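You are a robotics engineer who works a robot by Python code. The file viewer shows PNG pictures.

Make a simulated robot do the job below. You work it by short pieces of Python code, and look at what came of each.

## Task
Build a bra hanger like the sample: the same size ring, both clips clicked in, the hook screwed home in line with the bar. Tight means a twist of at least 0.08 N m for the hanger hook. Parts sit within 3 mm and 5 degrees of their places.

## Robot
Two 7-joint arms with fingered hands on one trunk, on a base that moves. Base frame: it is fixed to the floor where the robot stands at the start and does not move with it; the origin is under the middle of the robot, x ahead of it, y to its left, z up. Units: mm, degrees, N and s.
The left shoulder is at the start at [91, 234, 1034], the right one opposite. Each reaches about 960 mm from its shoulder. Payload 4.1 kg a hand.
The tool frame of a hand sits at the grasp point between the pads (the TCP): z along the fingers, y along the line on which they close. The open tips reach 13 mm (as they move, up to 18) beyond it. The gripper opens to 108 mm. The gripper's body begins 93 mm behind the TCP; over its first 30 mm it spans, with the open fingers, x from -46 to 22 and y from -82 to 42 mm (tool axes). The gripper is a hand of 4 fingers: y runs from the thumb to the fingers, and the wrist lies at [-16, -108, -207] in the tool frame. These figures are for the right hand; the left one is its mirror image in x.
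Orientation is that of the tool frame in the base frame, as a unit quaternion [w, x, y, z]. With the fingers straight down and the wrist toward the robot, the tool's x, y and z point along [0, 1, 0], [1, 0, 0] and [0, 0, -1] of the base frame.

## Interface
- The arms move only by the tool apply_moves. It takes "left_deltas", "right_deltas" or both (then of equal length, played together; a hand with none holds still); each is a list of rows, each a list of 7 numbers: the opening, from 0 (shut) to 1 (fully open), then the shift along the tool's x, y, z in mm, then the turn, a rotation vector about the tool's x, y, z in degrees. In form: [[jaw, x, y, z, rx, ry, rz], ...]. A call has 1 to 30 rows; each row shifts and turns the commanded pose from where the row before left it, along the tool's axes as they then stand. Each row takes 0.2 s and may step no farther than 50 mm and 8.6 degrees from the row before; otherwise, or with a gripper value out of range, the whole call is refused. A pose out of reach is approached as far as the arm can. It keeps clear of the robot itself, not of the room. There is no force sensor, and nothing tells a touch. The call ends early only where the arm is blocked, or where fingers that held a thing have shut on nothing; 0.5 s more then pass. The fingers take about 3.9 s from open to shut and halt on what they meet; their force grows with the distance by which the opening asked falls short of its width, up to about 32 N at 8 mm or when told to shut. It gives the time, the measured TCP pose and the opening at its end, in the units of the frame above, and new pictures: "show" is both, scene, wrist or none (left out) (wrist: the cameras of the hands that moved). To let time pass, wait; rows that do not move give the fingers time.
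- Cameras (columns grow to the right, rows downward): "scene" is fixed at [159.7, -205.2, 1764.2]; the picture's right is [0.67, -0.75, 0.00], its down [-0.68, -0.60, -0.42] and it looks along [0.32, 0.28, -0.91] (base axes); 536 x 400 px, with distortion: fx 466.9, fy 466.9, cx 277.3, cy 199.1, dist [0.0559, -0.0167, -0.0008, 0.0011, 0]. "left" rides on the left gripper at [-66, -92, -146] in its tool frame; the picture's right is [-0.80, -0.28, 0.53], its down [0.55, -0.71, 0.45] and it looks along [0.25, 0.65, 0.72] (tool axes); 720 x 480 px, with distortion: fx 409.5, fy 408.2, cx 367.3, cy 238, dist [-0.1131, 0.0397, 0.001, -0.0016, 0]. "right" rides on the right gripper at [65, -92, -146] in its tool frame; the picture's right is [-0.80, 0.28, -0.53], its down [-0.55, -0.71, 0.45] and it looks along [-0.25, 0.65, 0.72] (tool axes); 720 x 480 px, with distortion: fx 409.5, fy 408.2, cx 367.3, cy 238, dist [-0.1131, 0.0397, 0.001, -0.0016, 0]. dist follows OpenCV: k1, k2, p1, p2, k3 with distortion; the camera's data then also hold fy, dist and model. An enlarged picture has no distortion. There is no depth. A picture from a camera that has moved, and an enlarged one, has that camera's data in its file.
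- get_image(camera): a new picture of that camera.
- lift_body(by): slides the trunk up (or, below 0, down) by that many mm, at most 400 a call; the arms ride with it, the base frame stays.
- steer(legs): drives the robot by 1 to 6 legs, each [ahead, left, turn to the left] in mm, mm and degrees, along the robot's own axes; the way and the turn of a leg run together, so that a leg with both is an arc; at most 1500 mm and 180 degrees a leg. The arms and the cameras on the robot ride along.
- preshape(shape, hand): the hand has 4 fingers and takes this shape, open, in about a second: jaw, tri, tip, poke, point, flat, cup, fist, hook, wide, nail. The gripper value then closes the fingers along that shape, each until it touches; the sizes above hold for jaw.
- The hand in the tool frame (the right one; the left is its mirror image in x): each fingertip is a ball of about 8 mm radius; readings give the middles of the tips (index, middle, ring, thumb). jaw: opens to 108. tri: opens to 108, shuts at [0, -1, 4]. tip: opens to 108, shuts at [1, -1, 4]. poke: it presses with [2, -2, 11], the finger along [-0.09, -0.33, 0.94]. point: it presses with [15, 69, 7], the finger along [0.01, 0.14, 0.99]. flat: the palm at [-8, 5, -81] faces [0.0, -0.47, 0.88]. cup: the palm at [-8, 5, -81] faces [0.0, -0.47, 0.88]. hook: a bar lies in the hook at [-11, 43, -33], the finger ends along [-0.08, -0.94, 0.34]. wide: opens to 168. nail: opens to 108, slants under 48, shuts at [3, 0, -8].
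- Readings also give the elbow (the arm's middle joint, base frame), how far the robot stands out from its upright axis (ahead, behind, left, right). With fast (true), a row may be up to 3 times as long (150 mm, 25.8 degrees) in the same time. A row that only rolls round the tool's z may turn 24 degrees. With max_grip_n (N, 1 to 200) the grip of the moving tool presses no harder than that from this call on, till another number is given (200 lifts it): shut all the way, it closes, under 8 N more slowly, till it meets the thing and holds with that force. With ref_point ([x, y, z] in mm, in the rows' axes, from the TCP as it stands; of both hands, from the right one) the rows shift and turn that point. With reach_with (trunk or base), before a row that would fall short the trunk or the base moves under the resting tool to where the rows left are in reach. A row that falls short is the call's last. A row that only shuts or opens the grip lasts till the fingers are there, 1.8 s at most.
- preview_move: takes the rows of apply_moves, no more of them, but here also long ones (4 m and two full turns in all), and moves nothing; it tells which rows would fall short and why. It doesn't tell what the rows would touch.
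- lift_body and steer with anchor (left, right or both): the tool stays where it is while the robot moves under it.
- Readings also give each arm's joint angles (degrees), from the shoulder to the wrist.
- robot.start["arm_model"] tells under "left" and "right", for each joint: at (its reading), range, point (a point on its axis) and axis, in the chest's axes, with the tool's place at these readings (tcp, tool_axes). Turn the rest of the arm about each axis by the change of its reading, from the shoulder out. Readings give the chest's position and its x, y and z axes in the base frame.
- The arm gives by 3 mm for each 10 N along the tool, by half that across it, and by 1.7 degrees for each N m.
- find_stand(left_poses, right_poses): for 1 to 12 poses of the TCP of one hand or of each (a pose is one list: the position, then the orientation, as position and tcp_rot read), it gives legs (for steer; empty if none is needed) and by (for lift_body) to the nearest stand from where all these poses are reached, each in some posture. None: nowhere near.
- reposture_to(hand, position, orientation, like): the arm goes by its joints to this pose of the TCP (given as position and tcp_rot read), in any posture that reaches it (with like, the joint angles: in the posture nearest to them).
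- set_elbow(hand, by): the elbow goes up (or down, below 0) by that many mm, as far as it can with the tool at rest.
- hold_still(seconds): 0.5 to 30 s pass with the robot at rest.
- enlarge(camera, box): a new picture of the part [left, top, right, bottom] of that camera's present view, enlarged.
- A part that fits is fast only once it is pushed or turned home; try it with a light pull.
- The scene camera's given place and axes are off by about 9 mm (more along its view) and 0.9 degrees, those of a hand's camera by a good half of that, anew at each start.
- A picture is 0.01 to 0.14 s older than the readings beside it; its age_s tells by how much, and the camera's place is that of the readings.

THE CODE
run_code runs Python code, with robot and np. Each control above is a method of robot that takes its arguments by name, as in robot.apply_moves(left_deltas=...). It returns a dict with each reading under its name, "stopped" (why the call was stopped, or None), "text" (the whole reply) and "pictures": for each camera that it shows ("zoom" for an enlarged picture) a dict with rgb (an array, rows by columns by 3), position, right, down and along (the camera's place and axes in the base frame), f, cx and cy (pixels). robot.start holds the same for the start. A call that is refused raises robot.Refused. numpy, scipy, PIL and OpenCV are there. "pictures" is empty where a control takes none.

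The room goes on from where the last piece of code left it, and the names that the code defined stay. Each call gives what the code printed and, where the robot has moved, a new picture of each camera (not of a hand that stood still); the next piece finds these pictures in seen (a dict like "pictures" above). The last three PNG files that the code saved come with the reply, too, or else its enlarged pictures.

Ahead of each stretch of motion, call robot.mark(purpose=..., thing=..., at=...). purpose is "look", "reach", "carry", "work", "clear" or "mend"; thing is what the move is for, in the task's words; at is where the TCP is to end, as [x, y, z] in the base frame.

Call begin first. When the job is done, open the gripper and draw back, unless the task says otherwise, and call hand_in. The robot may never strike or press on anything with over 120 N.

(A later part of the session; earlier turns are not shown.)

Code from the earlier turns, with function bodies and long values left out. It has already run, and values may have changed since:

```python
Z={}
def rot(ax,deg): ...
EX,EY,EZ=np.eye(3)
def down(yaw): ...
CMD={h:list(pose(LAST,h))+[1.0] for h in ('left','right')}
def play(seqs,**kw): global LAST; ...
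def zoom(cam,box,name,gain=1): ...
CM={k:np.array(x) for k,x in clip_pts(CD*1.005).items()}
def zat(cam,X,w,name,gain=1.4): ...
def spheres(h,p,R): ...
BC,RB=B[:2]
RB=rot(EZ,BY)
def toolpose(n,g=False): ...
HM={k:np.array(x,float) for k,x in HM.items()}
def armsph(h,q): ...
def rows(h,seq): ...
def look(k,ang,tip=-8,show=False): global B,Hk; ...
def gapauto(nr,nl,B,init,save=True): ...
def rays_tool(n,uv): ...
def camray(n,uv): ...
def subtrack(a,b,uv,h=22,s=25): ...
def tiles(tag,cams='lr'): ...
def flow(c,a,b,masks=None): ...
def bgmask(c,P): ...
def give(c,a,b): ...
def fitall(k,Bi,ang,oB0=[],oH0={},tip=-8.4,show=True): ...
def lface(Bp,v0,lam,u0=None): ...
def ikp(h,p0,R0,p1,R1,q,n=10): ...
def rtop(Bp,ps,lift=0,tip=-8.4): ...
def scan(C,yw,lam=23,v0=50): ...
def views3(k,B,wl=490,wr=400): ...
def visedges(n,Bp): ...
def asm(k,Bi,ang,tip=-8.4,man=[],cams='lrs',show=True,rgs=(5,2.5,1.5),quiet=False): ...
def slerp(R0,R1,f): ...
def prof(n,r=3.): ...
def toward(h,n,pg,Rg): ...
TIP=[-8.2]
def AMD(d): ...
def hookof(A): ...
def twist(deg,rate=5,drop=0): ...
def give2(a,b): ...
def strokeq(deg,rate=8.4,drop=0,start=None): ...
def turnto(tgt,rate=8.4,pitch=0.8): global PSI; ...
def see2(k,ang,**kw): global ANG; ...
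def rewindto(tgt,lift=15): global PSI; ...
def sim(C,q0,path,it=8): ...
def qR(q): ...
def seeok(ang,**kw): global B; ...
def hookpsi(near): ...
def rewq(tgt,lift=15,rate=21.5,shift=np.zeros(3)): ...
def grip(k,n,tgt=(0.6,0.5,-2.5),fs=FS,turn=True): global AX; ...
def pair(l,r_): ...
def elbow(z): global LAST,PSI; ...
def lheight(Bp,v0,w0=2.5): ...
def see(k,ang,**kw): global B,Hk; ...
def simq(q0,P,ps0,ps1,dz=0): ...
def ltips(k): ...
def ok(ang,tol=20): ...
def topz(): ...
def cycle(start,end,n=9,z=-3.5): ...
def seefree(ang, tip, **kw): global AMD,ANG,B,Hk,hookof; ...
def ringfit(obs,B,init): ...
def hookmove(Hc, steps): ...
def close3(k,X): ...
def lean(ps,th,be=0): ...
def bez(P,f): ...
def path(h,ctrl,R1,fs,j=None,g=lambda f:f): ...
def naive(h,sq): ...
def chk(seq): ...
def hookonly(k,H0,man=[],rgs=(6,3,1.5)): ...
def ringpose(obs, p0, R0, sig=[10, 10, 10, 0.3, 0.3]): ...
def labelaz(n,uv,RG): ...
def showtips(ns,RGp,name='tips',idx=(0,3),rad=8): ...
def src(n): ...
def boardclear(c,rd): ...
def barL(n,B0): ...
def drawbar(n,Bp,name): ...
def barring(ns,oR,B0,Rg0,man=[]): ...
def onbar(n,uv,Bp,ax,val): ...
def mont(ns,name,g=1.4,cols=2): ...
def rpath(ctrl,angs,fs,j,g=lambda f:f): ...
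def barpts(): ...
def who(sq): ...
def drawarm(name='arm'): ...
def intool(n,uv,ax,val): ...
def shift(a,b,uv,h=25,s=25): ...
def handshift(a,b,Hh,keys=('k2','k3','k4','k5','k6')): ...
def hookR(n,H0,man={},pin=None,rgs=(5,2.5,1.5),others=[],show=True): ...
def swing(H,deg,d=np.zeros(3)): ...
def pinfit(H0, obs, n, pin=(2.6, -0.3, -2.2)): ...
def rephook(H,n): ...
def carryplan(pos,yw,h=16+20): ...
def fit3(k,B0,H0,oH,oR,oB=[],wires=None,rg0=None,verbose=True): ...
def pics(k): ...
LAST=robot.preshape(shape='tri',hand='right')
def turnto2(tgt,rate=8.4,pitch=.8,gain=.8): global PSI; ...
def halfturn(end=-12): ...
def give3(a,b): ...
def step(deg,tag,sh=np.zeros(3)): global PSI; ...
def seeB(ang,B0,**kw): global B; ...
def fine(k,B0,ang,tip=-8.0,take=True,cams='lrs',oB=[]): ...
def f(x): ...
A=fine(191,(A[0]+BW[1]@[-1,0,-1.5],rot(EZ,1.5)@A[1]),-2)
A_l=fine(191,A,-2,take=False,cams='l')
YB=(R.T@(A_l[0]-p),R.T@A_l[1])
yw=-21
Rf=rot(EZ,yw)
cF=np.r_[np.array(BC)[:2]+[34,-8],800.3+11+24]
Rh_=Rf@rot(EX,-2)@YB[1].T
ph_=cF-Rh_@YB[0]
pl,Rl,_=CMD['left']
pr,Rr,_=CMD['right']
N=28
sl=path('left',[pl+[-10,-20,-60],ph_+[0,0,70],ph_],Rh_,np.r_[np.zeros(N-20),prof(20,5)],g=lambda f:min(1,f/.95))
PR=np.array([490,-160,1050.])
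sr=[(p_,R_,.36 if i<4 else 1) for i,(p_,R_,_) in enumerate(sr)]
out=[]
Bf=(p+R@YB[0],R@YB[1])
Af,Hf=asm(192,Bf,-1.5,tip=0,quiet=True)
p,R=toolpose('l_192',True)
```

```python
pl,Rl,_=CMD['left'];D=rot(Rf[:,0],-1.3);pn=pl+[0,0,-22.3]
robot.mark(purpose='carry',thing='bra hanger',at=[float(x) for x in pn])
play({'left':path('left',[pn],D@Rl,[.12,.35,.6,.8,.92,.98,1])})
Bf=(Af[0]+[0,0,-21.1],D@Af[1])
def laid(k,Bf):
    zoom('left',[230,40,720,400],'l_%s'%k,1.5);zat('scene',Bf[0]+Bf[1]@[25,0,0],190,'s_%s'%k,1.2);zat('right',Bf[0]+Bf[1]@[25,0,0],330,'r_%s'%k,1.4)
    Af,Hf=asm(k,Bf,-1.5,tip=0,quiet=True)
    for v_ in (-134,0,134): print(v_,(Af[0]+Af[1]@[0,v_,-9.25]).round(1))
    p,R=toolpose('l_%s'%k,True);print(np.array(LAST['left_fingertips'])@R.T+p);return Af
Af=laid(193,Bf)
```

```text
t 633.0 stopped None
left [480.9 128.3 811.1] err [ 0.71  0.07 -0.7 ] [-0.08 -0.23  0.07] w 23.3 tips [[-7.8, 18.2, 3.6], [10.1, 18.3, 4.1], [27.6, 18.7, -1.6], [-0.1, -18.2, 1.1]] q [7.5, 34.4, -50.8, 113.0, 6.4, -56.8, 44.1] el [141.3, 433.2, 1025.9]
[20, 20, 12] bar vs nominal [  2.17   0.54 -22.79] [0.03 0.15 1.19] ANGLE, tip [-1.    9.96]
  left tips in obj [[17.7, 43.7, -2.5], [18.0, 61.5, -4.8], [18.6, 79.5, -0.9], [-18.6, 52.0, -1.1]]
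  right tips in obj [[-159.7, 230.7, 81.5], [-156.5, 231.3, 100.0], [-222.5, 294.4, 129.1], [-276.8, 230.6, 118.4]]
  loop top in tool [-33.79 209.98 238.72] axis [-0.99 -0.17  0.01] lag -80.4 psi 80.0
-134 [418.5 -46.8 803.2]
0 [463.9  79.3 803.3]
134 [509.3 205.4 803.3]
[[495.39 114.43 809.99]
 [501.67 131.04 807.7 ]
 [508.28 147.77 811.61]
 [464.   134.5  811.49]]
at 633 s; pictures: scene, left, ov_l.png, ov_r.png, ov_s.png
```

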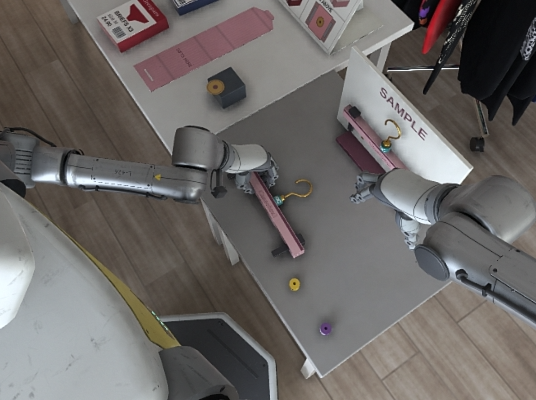

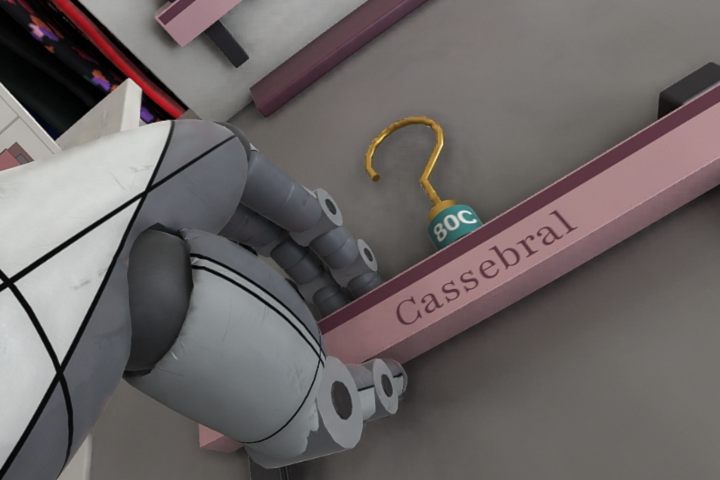

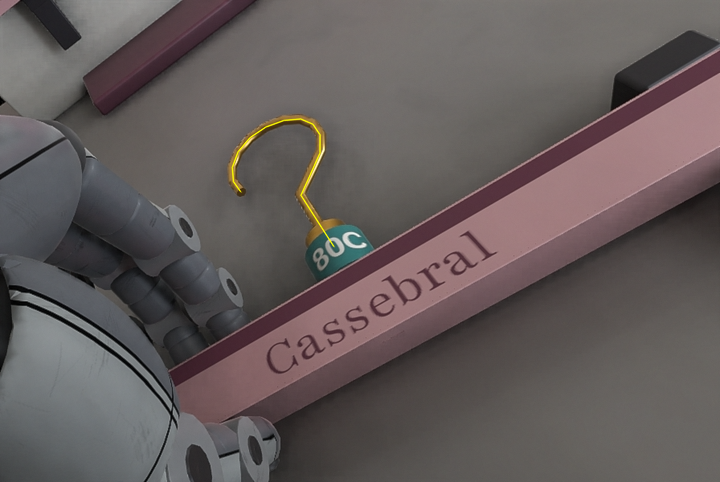

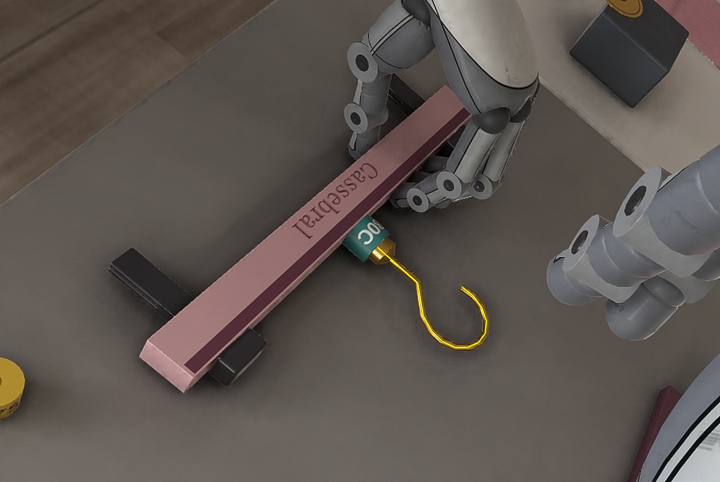

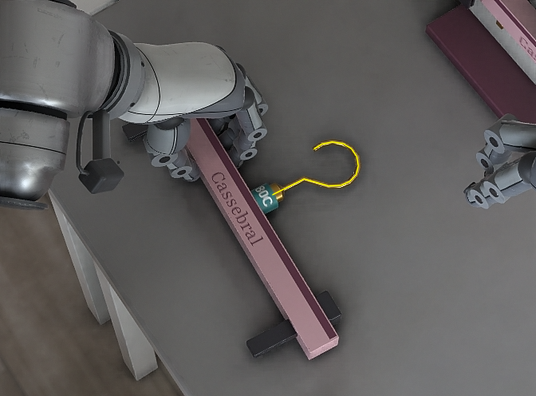

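```python
pl,Rl,_=CMD['left'];PL=pl+[-35,85,170]
robot.mark(purpose='clear',thing='bra hanger',at=[float(x) for x in PL])
play({'left':[(pl,Rl,.48)]})
zat('right',Af[0]+Af[1]@[25,0,0],330,'r_194',1.4)
sl=path('left',[pl+[0,0,100],PL],Rl,prof(12,4));sl=[(p_,R_,.48 if i<3 else 1) for i,(p_,R_,_) in enumerate(sl)]
pv=robot.preview_move(left_deltas=rows('left',sl))['text'];print(pv[:80]);assert 'every row' in pv and LAST['left_width']>45
play({'left':sl})
zat('scene',Af[0]+Af[1]@[25,0,0],190,'s_195',1.2);zat('right',Af[0]+Af[1]@[25,0,0],330,'r_195',1.4);zat('left',Af[0]+Af[1]@[25,0,0],480,'l_195',1.4)
```

```text
t 634.7 stopped None
left [481.1 127.6 813.2] err [ 0.91 -0.63  1.4 ] [-0.3  -0.52 -0.01] w 56.7 tips [[-9.1, 32.8, 3.7], [9.6, 41.8, 4.3], [27.0, 34.1, 1.1], [3.2, -34.1, 2.4]] q [7.5, 34.3, -50.8, 113.0, 6.2, -56.7, 44.1] el [141.6, 430.8, 1027.2]
every row is in reach
left fingertips at the last pose, as now bent (base frame)
t 637.5 stopped None
left [445.  213.4 981. ] err [-0.19  0.17 -0.8 ] [-0.14 -0.13  0.06] w 104.5 tips [[-9.4, 61.4, 3.2], [10.1, 60.4, 4.4], [27.8, 61.5, 0.0], [7.4, -60.5, 1.9]] q [6.6, 54.6, -37.8, 142.1, 24.0, -70.7, 46.8] el [132.2, 542.2, 1118.5]
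at 638 s; pictures: scene, left, s_195.png, r_195.png, l_195.png
```

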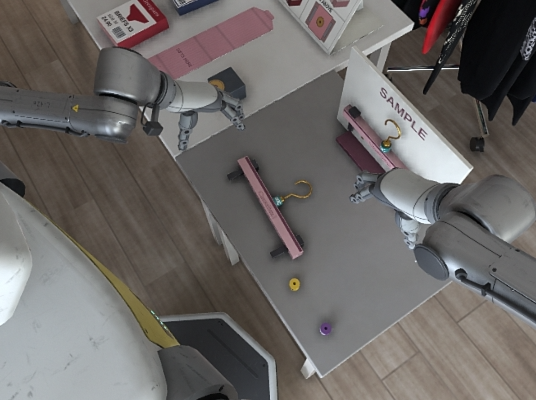

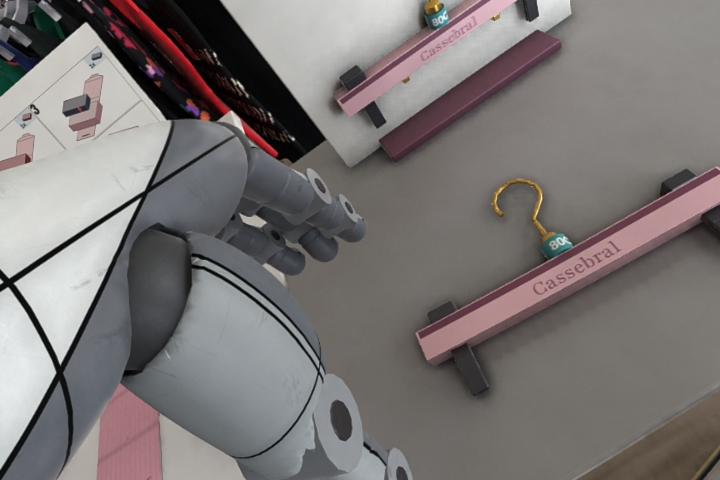

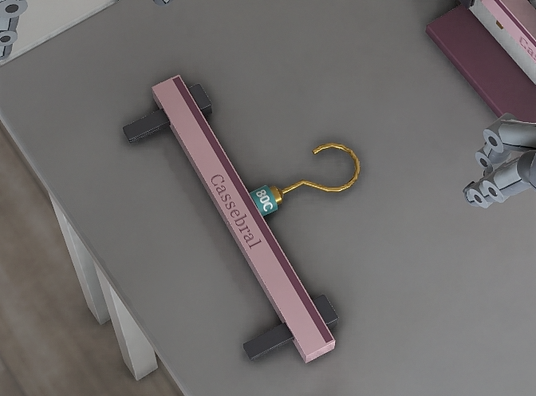

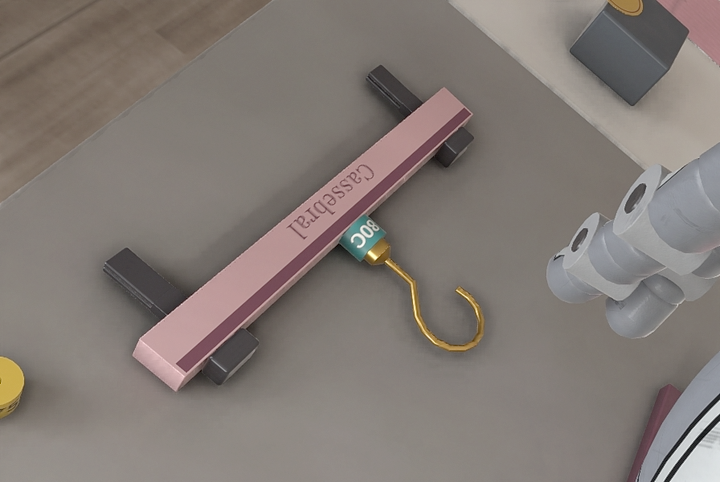

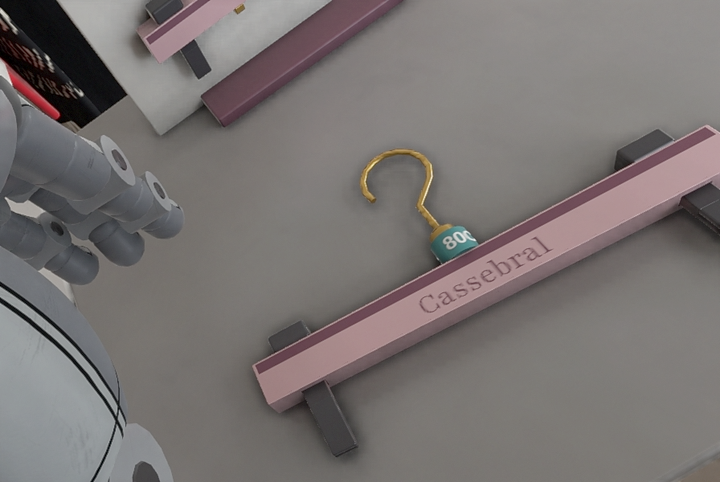

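```python
Af,Hf=asm(195,(Af[0]+[-2,0,-2],rot(EZ,-.7)@Af[1]),-1.5,tip=0,quiet=True,show=False)
X=lambda u,v:Af[0]+Af[1]@[u,v,0]
zat('right',X(26,0),120,'r_f1');zat('scene',X(26,0),40,'s_f1');zoom('left',[375,0,495,80],'l_f1');zoom('scene',[366,130,406,160],'s_f2')
zat('scene',X(-8,108),45,'s_f3');zat('scene',X(-8,-108),45,'s_f4');zat('right',X(0,-108),120,'r_f2');zoom('left',[305,55,425,135],'l_f2')
mont(['r_f1','s_f1','l_f1','s_f2'],'m1');mont(['s_f3','s_f4','r_f2','l_f2'],'m2')
```

```text
[20, 20, 12] bar vs nominal [  1.06   0.59 -26.78] [ 0.   -0.16  0.45] ANGLE, tip [-1.11 -5.4 ]
  left tips in obj [[-1.2, 110.1, 172.1], [-2.3, 129.4, 168.9], [-1.3, 147.4, 171.5], [-123.2, 126.4, 171.2]]
  right tips in obj [[-158.4, 234.0, 85.5], [-155.0, 234.5, 104.0], [-220.7, 297.4, 134.2], [-275.0, 233.6, 123.7]]
  loop top in tool [-32.58 208.41 242.01] axis [-0.98 -0.18  0.  ] lag -79.8 psi 80.0
at 638 s; pictures: l_f2.png, m1.png, m2.png
```

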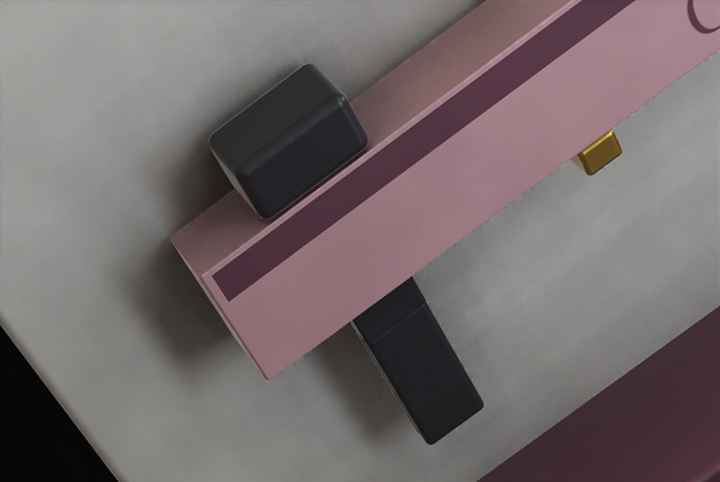

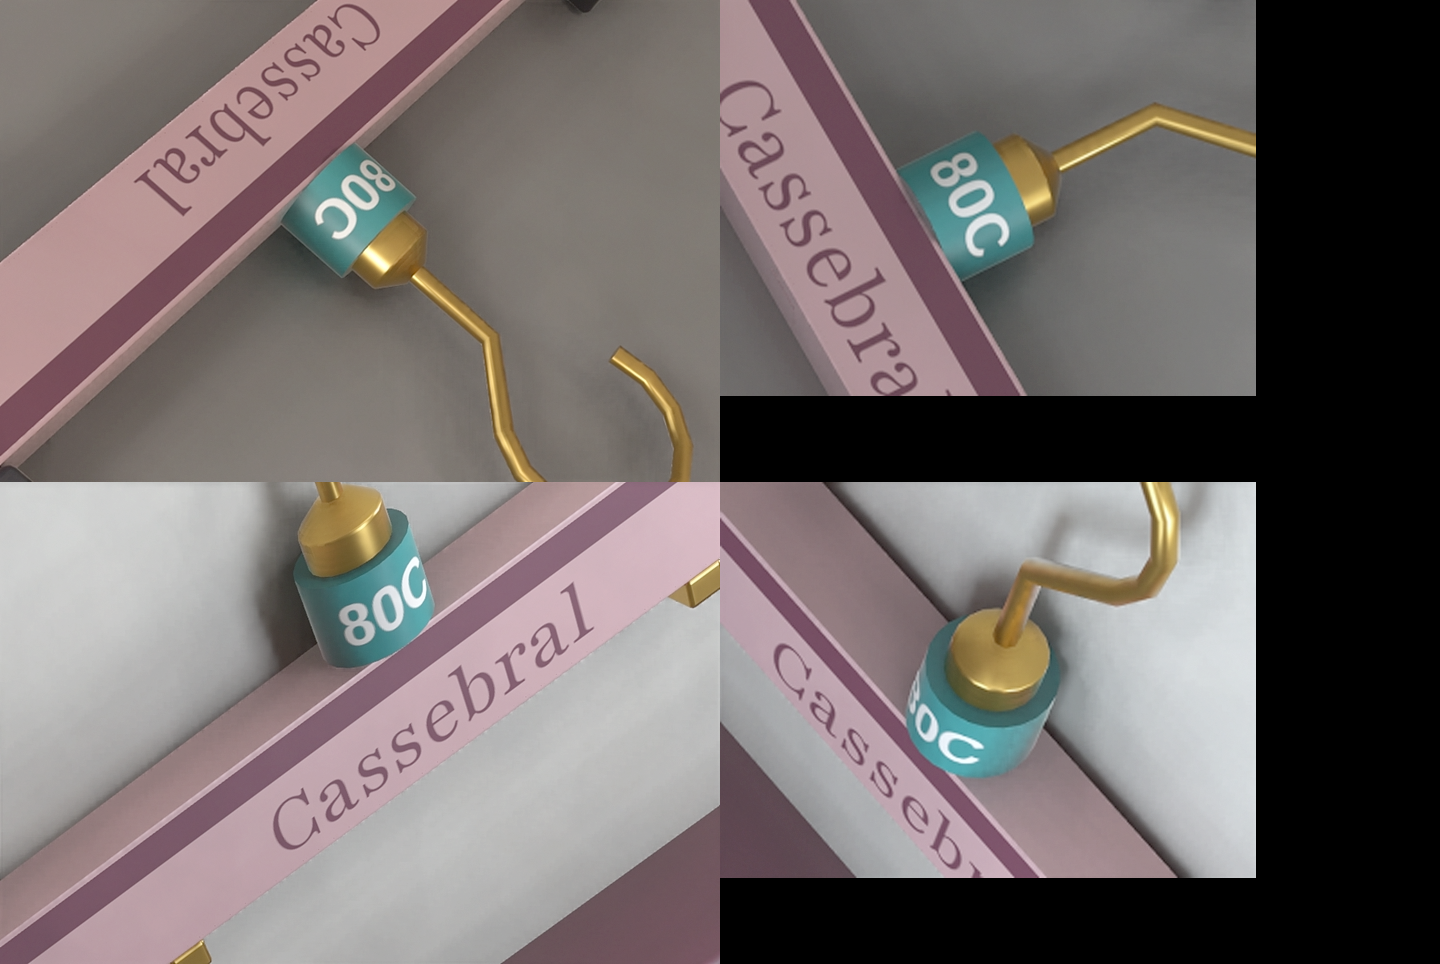

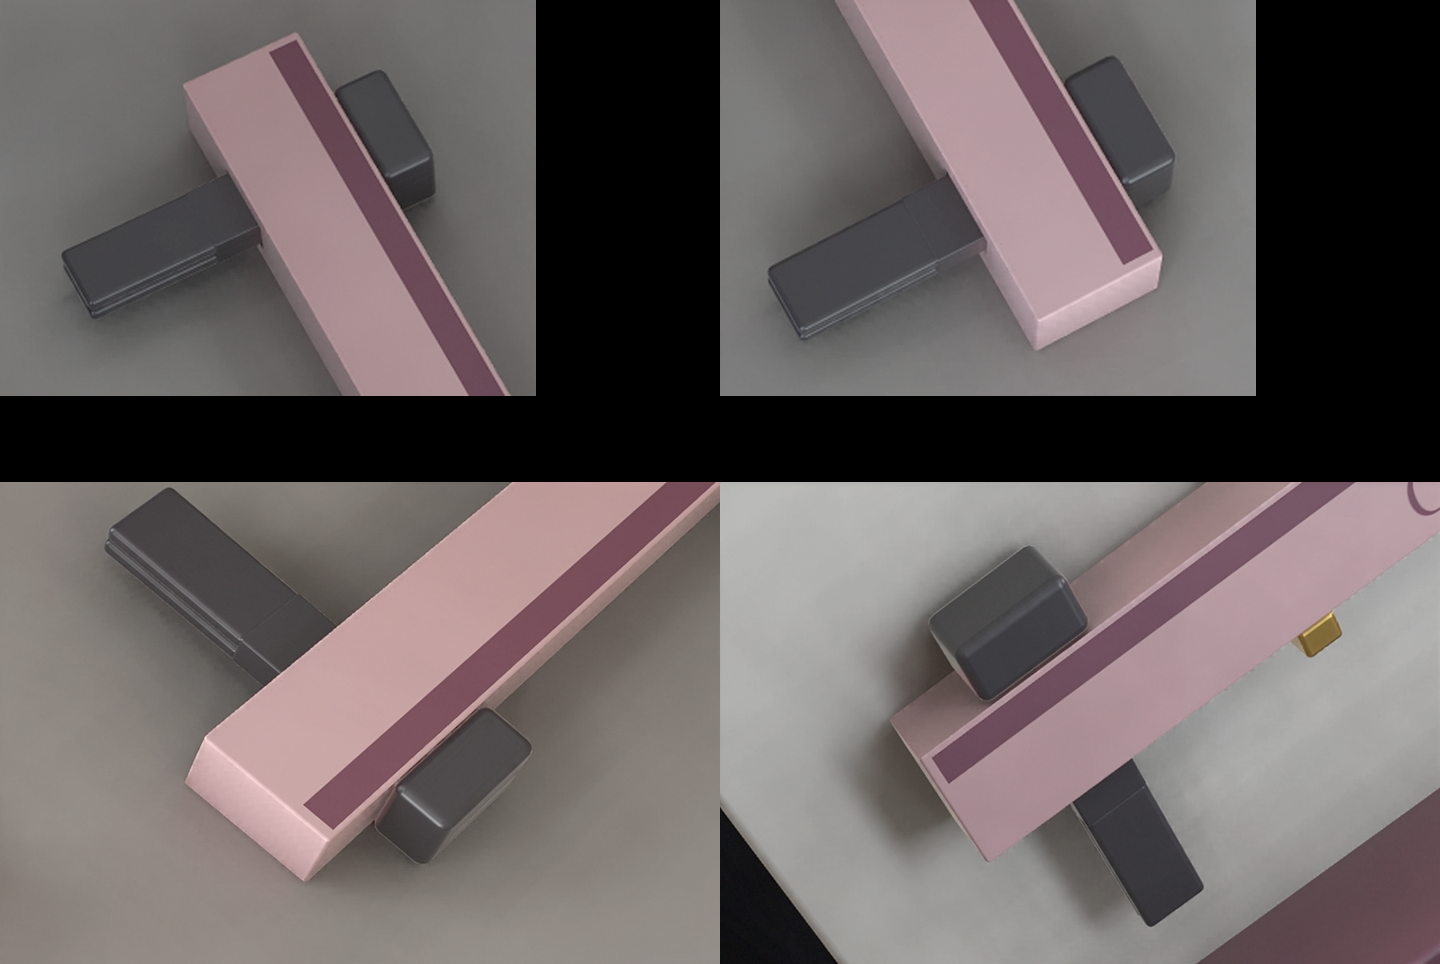

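Request:
hand_in()

```text
Handed in.
```

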